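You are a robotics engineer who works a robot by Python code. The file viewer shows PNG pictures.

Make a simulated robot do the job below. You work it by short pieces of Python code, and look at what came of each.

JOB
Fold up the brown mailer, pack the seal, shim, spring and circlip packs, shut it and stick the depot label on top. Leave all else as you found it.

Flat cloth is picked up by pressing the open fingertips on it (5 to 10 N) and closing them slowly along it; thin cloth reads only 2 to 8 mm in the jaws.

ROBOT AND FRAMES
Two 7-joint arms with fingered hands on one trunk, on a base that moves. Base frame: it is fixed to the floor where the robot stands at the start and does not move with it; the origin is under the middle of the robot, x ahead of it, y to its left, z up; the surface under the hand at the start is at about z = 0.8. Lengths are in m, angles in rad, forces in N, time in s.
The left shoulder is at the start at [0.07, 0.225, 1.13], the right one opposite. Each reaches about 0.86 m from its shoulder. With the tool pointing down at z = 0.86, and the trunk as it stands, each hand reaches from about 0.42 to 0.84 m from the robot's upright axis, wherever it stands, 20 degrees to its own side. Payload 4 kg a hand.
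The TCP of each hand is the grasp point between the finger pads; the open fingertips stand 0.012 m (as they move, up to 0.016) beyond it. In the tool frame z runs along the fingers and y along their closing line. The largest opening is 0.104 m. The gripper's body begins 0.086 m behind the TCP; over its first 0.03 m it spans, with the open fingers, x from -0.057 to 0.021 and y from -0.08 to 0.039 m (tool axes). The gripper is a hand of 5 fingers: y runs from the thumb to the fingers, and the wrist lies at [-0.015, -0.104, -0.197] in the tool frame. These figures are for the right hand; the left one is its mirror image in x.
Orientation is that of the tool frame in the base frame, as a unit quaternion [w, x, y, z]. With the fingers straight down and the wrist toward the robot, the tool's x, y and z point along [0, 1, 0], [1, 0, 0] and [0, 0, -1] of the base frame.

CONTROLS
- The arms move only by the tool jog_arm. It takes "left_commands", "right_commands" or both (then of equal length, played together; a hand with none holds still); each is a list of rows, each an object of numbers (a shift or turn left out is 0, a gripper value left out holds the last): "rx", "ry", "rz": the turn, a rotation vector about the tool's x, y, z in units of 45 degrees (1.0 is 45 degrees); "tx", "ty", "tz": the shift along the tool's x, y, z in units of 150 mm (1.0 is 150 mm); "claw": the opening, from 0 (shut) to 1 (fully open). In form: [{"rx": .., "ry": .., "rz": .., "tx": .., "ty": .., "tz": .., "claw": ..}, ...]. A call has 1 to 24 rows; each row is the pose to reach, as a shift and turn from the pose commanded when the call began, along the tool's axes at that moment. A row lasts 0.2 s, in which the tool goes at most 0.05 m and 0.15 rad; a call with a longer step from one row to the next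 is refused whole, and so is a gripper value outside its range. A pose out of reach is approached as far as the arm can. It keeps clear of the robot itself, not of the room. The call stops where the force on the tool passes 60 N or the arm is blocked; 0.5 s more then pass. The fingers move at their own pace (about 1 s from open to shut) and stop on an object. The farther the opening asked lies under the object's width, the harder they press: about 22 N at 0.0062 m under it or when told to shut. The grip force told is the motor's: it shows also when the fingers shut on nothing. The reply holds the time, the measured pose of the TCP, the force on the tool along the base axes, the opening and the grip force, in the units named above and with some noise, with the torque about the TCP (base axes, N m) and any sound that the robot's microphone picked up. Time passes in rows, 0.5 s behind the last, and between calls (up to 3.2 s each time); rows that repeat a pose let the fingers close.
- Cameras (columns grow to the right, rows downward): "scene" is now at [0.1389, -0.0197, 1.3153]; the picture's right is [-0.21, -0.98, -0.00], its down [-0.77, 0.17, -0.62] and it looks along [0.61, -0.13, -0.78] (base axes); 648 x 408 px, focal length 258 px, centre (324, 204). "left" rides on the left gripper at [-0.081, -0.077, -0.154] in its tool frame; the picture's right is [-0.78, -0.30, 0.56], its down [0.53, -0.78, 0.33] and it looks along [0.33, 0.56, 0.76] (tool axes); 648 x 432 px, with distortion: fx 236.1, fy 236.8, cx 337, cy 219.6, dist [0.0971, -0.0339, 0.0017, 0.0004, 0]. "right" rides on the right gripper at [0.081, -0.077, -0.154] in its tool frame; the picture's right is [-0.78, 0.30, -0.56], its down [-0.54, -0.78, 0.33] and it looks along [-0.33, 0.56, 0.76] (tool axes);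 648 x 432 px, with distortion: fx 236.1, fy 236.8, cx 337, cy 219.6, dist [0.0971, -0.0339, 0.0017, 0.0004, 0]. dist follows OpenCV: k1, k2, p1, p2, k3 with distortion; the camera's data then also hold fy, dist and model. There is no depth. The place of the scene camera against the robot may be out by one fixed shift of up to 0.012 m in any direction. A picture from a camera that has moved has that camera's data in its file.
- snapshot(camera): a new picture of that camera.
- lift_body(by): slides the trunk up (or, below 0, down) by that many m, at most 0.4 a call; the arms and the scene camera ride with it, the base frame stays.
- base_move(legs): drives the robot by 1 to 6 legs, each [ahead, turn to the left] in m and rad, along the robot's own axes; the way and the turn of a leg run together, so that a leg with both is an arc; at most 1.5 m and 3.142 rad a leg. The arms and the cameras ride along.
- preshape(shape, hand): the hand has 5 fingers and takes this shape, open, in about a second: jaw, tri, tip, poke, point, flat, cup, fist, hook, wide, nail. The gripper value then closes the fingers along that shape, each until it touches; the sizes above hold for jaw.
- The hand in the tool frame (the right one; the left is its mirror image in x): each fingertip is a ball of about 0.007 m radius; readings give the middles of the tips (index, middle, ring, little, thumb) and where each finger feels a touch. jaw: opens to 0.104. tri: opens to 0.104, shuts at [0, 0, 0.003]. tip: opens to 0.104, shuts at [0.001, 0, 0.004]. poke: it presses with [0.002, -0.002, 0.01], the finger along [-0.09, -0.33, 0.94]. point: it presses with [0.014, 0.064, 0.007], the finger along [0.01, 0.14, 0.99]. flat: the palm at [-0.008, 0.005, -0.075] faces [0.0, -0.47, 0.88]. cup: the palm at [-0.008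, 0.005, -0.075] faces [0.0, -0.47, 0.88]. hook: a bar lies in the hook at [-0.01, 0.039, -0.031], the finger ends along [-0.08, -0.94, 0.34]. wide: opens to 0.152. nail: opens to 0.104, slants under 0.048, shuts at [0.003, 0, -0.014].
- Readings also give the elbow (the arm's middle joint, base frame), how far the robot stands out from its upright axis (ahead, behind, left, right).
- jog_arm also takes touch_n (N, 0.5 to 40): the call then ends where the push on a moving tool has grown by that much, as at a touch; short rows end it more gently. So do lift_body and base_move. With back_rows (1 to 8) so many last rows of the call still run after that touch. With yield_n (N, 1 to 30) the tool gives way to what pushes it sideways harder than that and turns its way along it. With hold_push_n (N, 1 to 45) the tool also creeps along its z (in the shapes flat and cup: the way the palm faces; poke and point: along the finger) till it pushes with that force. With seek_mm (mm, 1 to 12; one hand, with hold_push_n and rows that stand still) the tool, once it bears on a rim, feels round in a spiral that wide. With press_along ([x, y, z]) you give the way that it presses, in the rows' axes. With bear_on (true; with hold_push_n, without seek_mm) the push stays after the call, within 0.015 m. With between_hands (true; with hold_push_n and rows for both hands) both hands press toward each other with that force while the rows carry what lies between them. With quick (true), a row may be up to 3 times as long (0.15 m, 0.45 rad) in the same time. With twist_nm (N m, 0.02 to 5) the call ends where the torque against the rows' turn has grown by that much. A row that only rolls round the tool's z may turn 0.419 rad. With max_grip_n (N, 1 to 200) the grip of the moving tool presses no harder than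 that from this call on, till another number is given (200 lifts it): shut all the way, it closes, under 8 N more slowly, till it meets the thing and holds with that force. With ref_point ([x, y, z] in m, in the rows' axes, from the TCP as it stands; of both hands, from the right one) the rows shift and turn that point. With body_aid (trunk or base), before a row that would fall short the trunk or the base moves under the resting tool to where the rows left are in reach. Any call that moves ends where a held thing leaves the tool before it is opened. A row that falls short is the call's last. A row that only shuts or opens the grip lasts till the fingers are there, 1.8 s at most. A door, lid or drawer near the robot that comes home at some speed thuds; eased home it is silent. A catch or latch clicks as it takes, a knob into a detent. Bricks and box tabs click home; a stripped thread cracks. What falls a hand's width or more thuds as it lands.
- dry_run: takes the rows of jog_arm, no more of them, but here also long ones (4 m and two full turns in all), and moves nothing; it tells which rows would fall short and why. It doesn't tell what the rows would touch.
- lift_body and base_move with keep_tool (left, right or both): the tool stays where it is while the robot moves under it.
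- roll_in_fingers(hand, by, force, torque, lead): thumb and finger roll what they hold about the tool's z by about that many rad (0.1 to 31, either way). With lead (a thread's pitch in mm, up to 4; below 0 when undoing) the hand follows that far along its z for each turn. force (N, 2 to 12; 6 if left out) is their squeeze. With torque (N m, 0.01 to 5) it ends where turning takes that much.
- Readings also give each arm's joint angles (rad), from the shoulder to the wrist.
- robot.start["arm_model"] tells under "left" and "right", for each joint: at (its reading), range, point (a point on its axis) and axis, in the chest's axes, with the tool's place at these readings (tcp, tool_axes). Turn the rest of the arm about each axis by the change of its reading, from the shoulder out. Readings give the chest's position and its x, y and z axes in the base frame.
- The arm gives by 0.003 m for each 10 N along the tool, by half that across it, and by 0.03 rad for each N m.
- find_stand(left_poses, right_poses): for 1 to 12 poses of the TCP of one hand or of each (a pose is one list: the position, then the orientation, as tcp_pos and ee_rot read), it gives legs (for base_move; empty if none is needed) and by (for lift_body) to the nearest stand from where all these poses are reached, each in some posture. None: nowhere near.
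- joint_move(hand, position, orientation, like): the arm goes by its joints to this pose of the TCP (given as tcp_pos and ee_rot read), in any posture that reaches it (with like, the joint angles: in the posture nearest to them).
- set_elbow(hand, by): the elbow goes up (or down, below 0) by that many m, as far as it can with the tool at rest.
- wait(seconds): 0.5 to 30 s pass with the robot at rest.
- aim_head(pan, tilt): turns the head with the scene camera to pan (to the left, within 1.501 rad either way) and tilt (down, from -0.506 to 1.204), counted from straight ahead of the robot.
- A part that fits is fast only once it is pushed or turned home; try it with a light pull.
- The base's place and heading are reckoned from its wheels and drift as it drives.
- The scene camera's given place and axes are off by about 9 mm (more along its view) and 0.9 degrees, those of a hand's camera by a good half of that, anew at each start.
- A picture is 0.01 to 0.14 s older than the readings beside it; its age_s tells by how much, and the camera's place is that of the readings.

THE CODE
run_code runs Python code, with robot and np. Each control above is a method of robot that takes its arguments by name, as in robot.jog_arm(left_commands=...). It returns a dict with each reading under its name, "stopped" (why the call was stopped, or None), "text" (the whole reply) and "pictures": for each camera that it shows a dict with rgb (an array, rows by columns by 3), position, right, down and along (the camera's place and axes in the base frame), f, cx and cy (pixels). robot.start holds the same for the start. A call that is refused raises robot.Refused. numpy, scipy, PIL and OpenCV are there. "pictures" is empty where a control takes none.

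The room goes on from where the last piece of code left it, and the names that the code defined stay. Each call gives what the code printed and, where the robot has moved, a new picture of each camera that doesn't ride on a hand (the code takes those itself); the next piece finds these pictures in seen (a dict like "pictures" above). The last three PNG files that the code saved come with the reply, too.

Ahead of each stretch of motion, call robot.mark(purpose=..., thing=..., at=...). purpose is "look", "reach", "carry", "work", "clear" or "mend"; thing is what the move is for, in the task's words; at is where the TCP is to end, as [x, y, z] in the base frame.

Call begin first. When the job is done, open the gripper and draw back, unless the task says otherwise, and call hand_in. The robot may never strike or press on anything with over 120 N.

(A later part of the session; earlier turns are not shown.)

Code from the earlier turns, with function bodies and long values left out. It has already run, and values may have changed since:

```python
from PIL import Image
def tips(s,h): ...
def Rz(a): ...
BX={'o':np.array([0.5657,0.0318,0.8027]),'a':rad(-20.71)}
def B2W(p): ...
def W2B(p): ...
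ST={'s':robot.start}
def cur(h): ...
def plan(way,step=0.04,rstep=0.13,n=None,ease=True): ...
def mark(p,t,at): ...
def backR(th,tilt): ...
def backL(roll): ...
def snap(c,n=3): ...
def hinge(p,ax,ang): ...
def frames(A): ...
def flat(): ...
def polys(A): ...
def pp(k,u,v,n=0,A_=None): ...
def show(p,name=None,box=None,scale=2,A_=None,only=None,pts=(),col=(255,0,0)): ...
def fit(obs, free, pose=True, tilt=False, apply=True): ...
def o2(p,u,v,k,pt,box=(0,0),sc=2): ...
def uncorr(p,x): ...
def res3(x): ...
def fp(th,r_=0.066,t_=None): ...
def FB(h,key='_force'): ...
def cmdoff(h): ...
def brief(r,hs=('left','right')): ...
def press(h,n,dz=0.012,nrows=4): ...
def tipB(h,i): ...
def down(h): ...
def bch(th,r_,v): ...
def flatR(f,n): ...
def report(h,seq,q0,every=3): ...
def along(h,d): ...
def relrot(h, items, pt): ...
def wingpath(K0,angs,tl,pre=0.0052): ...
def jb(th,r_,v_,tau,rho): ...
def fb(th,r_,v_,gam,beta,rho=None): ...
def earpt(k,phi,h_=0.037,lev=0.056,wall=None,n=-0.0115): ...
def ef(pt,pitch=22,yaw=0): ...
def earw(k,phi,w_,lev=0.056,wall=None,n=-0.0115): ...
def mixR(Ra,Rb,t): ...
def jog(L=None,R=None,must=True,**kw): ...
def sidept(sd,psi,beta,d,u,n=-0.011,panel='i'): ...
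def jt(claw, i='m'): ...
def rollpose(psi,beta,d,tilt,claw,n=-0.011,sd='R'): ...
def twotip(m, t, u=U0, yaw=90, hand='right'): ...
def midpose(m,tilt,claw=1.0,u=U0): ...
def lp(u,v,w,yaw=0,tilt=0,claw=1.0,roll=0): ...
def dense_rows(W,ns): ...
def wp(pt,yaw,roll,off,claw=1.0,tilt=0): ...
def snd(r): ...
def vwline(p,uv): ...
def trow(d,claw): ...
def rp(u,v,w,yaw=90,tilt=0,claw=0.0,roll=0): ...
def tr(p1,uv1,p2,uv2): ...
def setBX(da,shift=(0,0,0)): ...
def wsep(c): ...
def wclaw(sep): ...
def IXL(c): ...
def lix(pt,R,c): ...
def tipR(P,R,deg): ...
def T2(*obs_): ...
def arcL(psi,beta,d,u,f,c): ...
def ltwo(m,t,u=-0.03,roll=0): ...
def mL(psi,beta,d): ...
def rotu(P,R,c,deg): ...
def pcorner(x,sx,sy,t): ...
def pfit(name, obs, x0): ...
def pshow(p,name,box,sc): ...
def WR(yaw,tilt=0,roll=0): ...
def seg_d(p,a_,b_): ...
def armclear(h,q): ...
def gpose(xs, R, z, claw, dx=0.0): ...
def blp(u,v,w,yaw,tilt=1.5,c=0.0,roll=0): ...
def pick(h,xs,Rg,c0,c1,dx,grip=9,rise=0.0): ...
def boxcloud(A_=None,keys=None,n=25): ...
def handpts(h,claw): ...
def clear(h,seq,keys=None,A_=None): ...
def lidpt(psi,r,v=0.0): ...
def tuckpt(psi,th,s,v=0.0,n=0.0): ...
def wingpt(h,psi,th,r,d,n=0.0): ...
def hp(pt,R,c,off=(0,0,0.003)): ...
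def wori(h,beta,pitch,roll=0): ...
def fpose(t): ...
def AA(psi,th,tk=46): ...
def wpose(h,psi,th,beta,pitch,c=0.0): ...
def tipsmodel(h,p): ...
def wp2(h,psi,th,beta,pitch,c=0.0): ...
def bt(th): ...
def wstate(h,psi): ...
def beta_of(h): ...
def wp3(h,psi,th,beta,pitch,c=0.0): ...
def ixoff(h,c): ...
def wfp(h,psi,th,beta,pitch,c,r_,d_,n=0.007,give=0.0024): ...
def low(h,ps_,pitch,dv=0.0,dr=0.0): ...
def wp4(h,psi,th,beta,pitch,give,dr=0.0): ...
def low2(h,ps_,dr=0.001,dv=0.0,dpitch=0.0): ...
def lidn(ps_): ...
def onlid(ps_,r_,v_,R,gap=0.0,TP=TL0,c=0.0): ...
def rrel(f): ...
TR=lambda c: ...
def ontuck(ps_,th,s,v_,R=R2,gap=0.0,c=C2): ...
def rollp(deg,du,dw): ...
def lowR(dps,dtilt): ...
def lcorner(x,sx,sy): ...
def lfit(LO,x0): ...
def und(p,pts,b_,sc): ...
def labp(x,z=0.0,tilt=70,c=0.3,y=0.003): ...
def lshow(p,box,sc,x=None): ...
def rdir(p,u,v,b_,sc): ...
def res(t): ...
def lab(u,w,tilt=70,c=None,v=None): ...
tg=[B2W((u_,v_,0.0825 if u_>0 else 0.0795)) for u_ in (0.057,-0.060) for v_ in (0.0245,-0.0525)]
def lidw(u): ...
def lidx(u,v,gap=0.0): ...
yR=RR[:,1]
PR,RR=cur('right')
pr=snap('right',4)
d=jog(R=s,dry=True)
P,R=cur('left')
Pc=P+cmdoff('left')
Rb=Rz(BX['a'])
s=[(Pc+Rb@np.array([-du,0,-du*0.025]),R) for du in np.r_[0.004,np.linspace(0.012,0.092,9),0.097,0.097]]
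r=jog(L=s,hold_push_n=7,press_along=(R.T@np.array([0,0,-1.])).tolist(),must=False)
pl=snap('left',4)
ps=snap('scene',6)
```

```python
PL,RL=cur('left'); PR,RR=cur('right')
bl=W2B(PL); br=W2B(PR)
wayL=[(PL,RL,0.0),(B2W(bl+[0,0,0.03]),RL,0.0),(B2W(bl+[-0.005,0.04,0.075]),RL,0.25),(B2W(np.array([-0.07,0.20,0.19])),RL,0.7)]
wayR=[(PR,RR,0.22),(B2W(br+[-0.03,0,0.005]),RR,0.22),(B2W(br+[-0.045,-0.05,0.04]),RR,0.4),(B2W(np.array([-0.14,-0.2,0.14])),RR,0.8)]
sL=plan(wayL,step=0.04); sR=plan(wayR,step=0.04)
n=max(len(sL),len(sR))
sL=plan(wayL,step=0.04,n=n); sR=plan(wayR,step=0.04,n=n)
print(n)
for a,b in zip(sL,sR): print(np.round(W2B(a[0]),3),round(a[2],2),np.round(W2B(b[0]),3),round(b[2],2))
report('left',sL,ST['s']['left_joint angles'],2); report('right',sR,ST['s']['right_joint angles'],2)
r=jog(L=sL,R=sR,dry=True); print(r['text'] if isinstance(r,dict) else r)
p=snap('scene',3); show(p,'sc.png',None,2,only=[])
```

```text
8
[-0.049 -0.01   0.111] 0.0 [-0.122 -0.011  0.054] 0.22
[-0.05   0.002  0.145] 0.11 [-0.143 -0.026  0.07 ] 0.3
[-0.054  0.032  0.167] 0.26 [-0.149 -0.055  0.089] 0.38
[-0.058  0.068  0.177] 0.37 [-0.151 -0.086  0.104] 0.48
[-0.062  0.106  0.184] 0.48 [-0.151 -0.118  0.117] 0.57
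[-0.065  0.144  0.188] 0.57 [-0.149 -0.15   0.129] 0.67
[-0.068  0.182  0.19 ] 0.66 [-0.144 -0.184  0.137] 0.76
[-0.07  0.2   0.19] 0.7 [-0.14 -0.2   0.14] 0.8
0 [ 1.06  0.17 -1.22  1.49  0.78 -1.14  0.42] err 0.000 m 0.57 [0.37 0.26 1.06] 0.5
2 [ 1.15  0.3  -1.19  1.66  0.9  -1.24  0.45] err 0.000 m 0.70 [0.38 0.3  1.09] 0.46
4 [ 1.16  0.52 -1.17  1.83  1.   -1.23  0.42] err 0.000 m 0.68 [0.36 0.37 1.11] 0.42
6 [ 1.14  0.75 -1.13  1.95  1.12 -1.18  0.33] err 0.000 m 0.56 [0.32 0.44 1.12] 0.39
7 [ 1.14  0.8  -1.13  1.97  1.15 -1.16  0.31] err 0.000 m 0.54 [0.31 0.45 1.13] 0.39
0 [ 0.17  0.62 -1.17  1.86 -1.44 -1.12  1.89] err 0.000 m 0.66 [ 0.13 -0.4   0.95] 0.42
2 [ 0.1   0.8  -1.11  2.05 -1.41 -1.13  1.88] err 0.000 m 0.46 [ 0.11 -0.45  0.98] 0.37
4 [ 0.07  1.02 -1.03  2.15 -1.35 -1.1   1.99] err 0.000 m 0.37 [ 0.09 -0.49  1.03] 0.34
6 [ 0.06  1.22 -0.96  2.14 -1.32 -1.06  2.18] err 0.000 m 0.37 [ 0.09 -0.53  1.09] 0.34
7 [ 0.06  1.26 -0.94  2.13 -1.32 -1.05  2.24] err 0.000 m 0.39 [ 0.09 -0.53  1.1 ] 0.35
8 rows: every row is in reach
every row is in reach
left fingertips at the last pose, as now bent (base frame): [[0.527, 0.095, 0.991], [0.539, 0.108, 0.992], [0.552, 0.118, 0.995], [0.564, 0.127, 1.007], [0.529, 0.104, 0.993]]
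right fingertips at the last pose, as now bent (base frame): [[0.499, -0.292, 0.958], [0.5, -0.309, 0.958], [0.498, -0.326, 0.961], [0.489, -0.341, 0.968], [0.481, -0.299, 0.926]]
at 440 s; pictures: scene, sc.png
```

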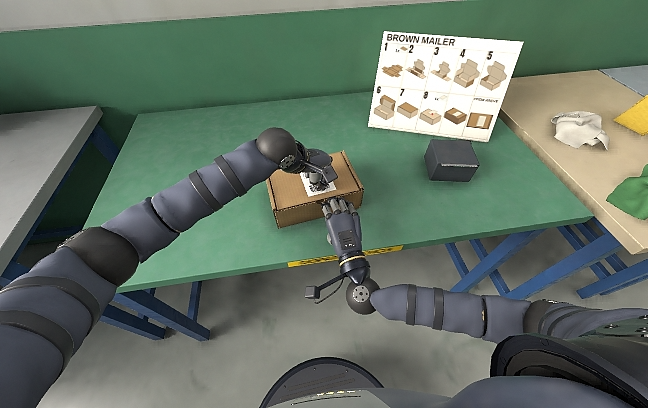

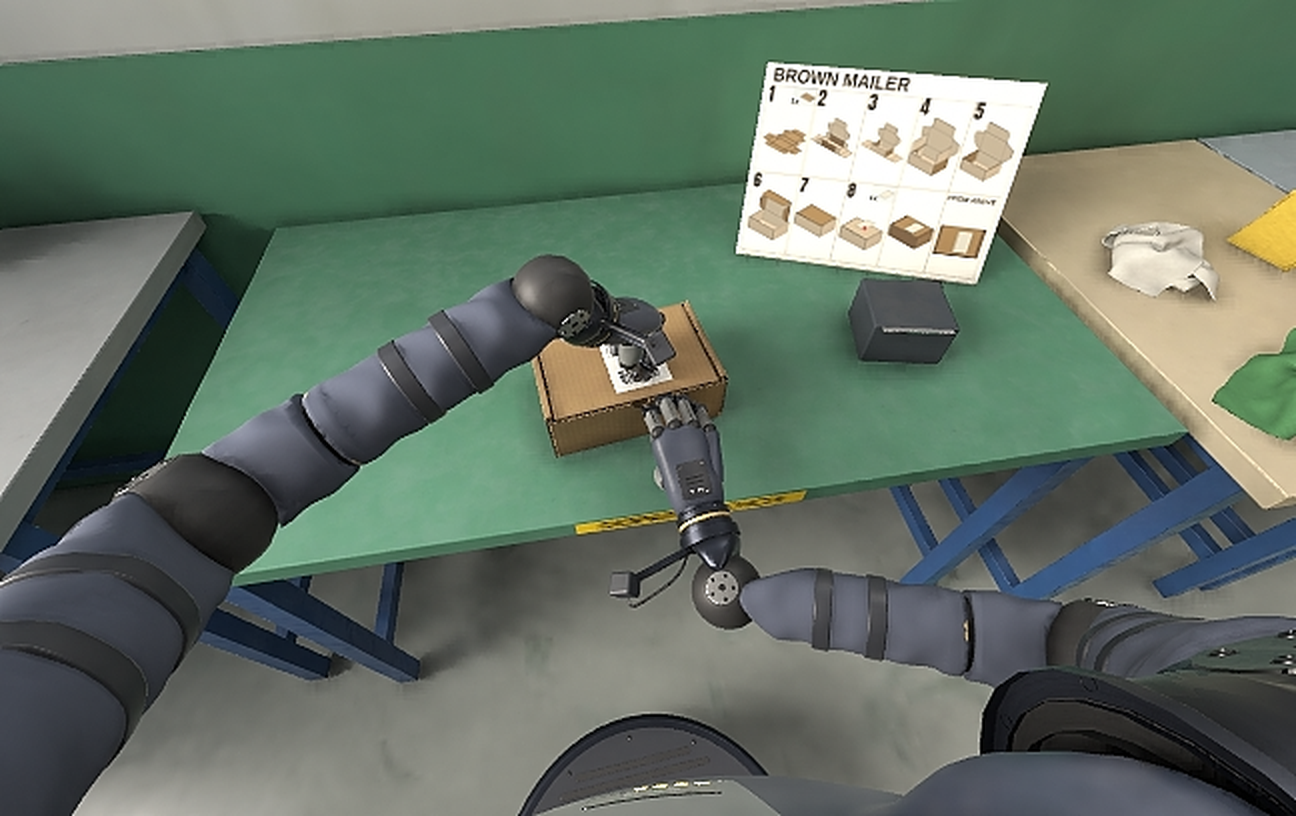

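```python
mark('clear','depot label',sL[-1][0])
r=jog(L=sL,R=sR)
print(snd(r))
p=snap('scene',5); show(p,'sc.png',(240,110,400,250),7,only=[])
pl=snap('left',3); show(pl,'l.png',None,2,only=[])
pr=snap('right',3); show(pr,'r.png',None,2,only=[])
```

```text
t 442.9 stopped: 
  left W [0.5281 0.1019 0.9958] B [-0.0698  0.1989  0.1925] FB [-0.5 -0.9 -0.3] w 0.097 q [ 1.03  0.74 -0.98  1.96  1.11 -1.27  0.26] elb [0.31 0.44 1.1 ]
  right W [ 0.4882 -0.296   0.9427] B [-0.1363 -0.1954  0.1394] FB [-0.4 -0.3 -0.6] w 0.0847 q [ 0.15  1.26 -1.04  2.12 -1.3  -1.08  2.23] elb [ 0.1  -0.53  1.11]
SOUND: []
None
at 445 s; pictures: scene, sc.png, l.png, r.png
```

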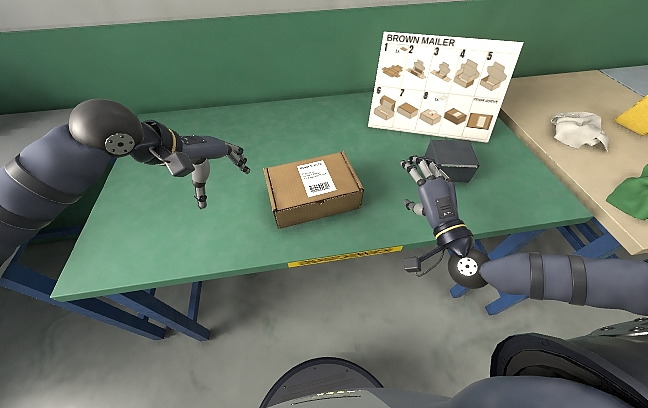

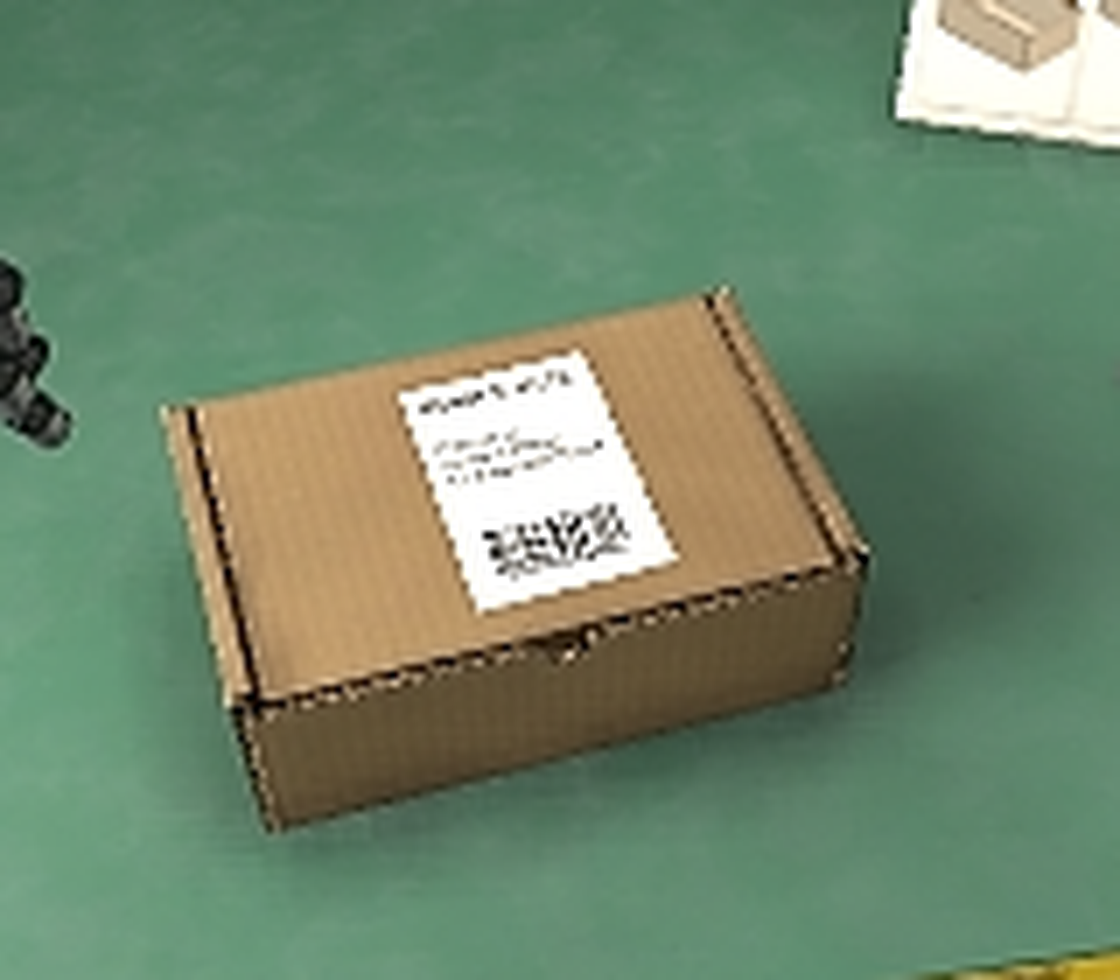

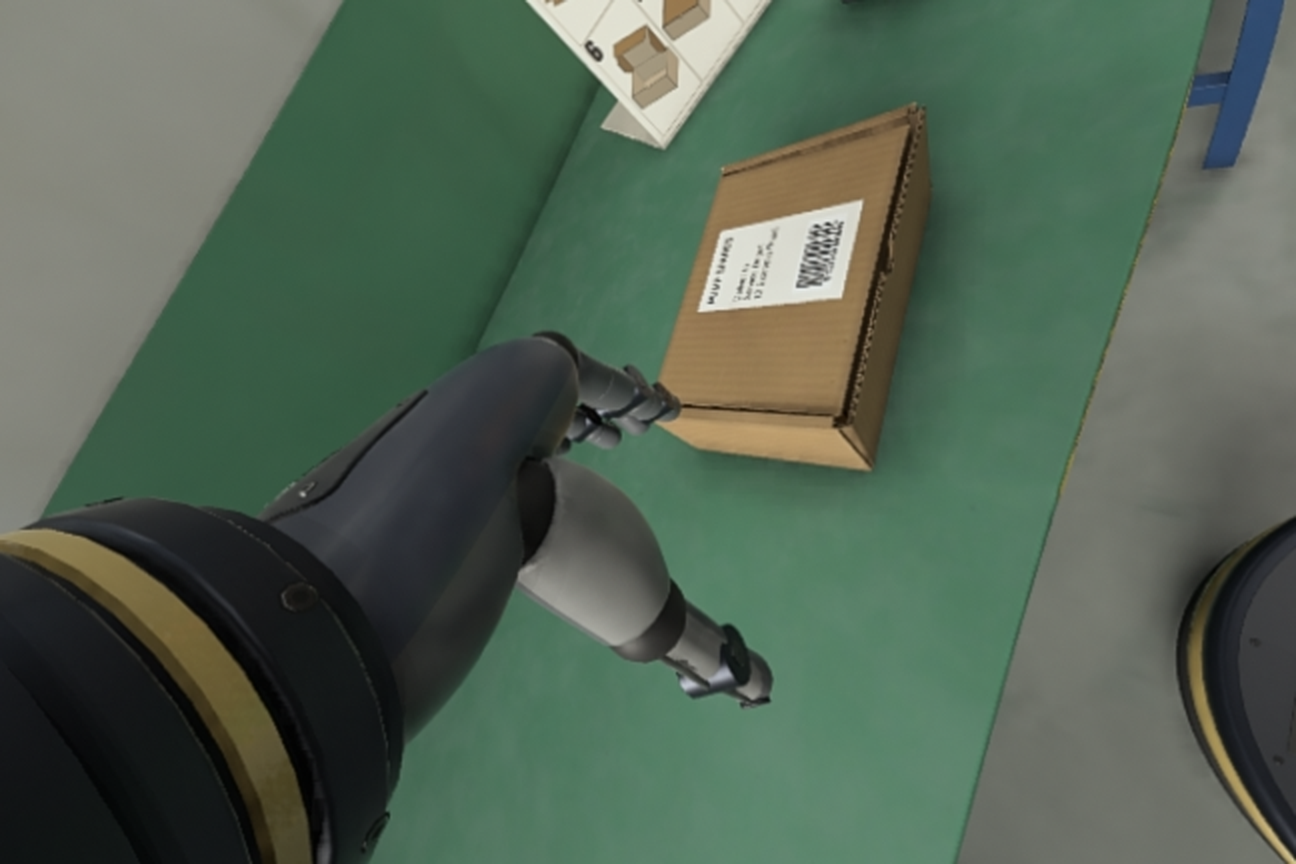

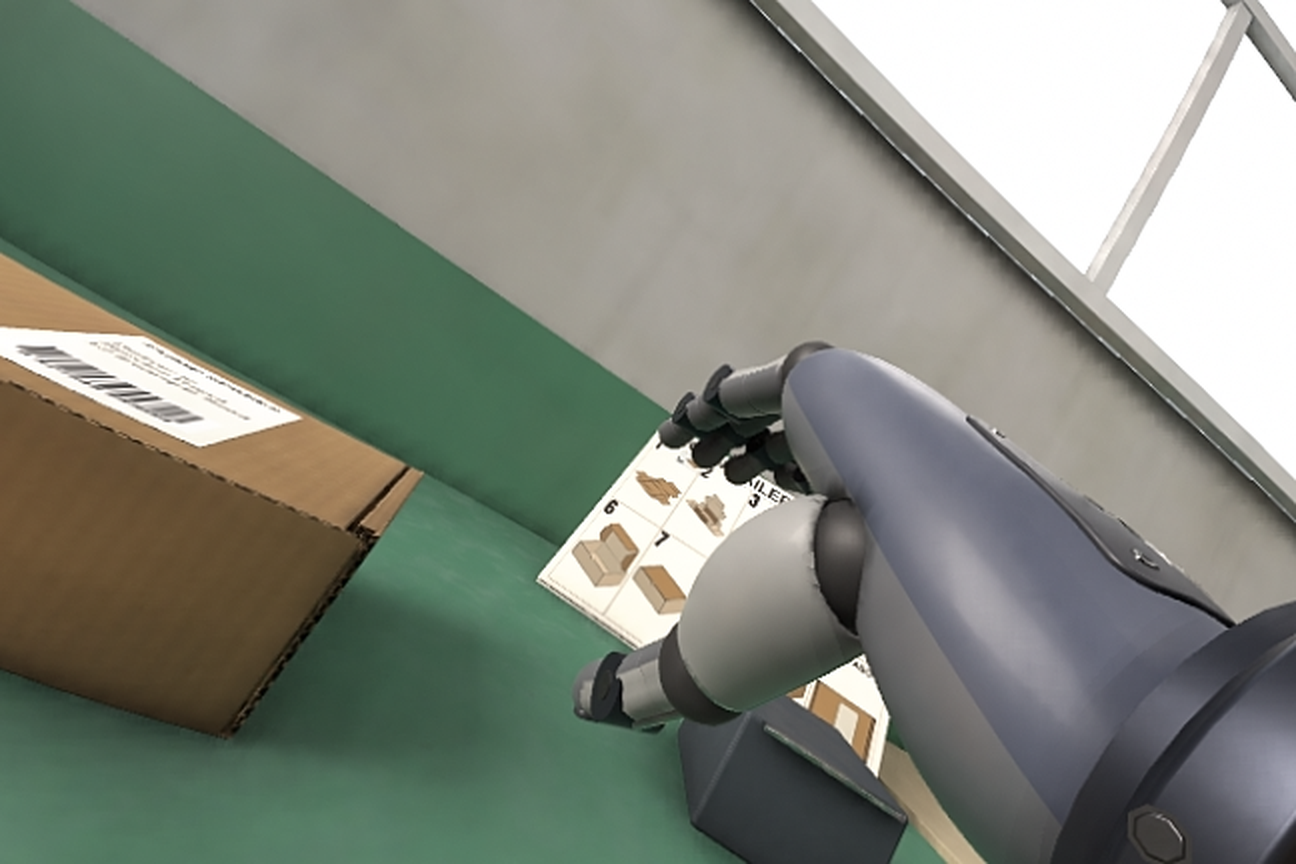

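```python
pr=snap('right',5); show(pr,'r.png',(0,110,230,380),4.5,only=[])
pl=snap('left',5); show(pl,'l.png',(320,40,480,245),5.5,only=[])
p0=robot.start['pictures']['scene']
Image.fromarray(p0['rgb']).resize((1296,816),Image.LANCZOS).save('s0.png')
print(p0['position'],p0['along'],p['position'],p['along'])
```

```text
[ 0.1389 -0.0197  1.3153] [ 0.6053 -0.1328 -0.7848] [ 0.1353 -0.0233  1.3955] [ 0.5923 -0.1292 -0.7953]
at 448 s; pictures: r.png, l.png, s0.png
```

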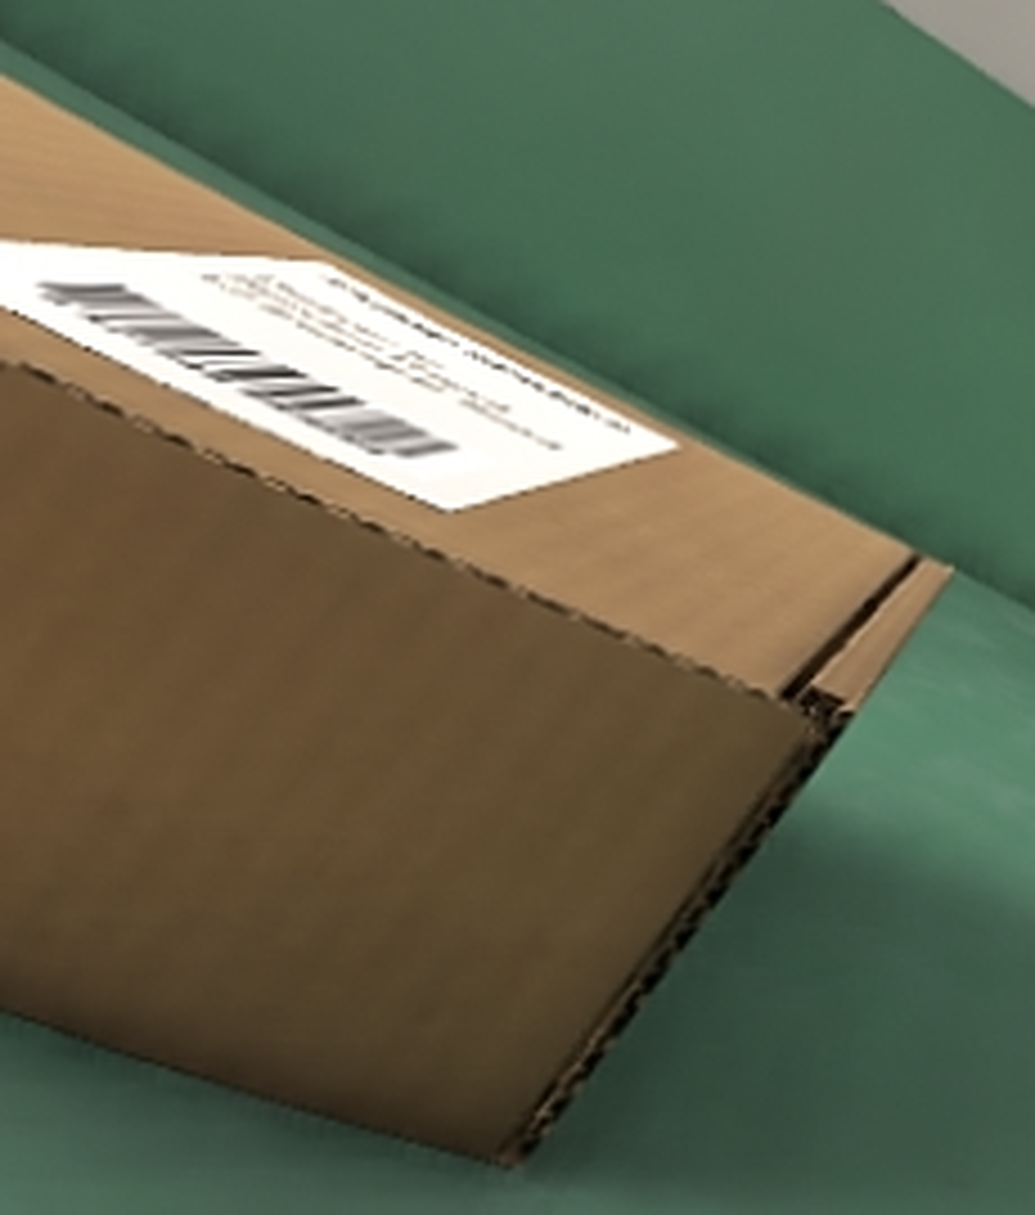

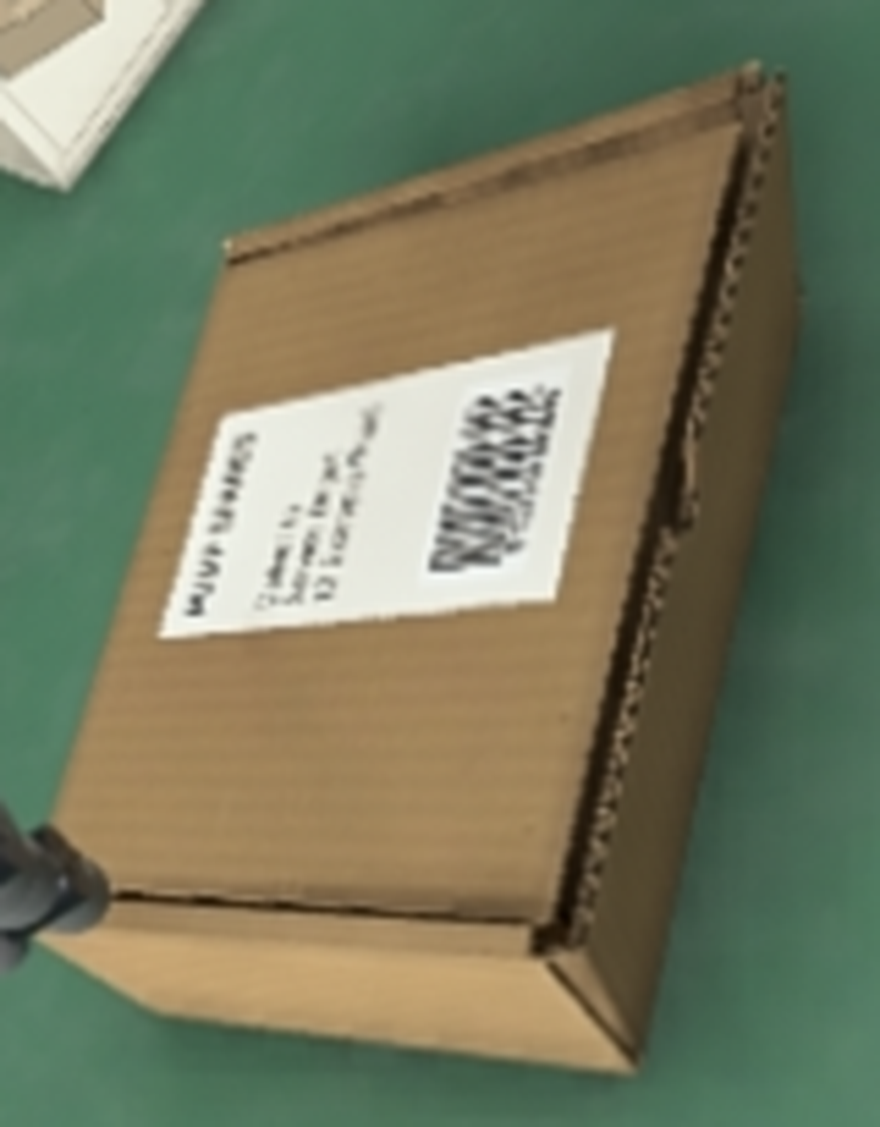

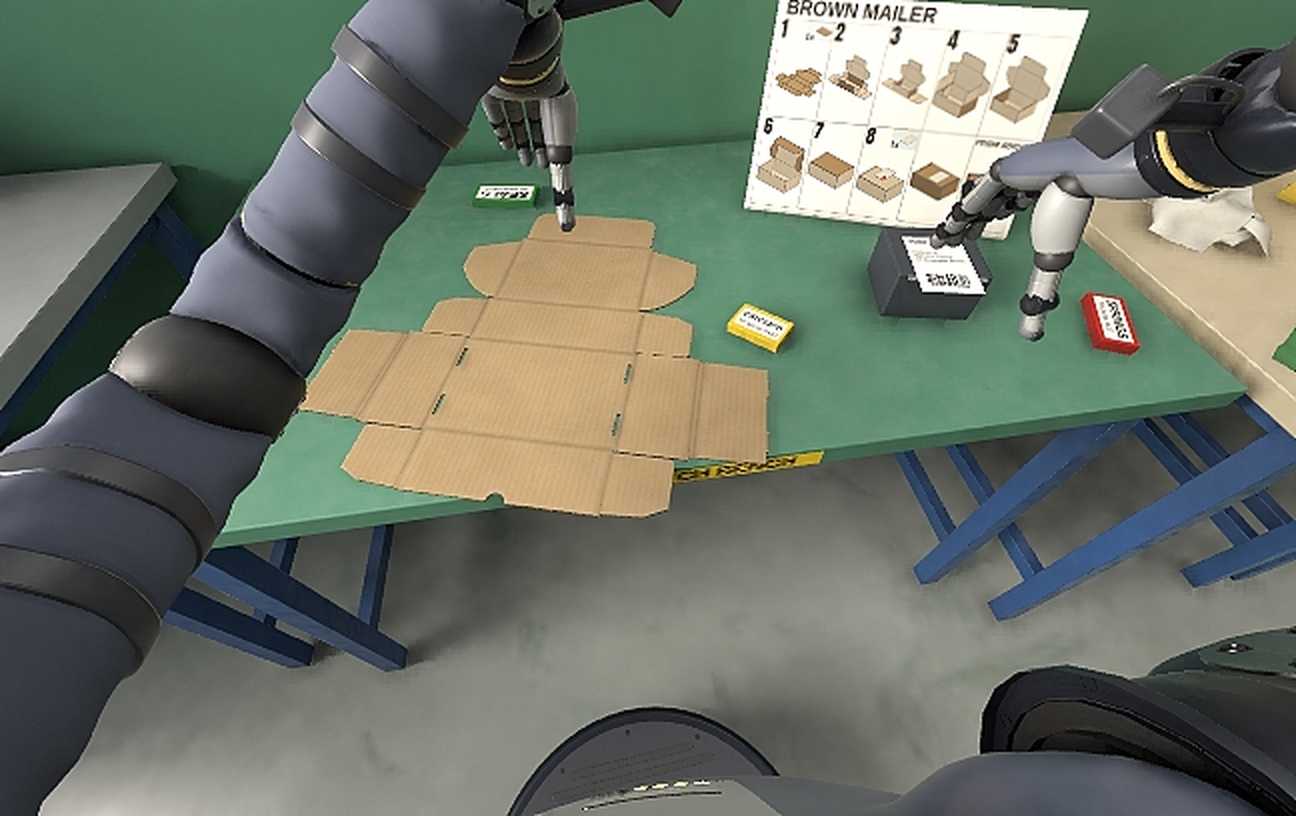

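Request:
hand_in()

```text
Handed in.
```

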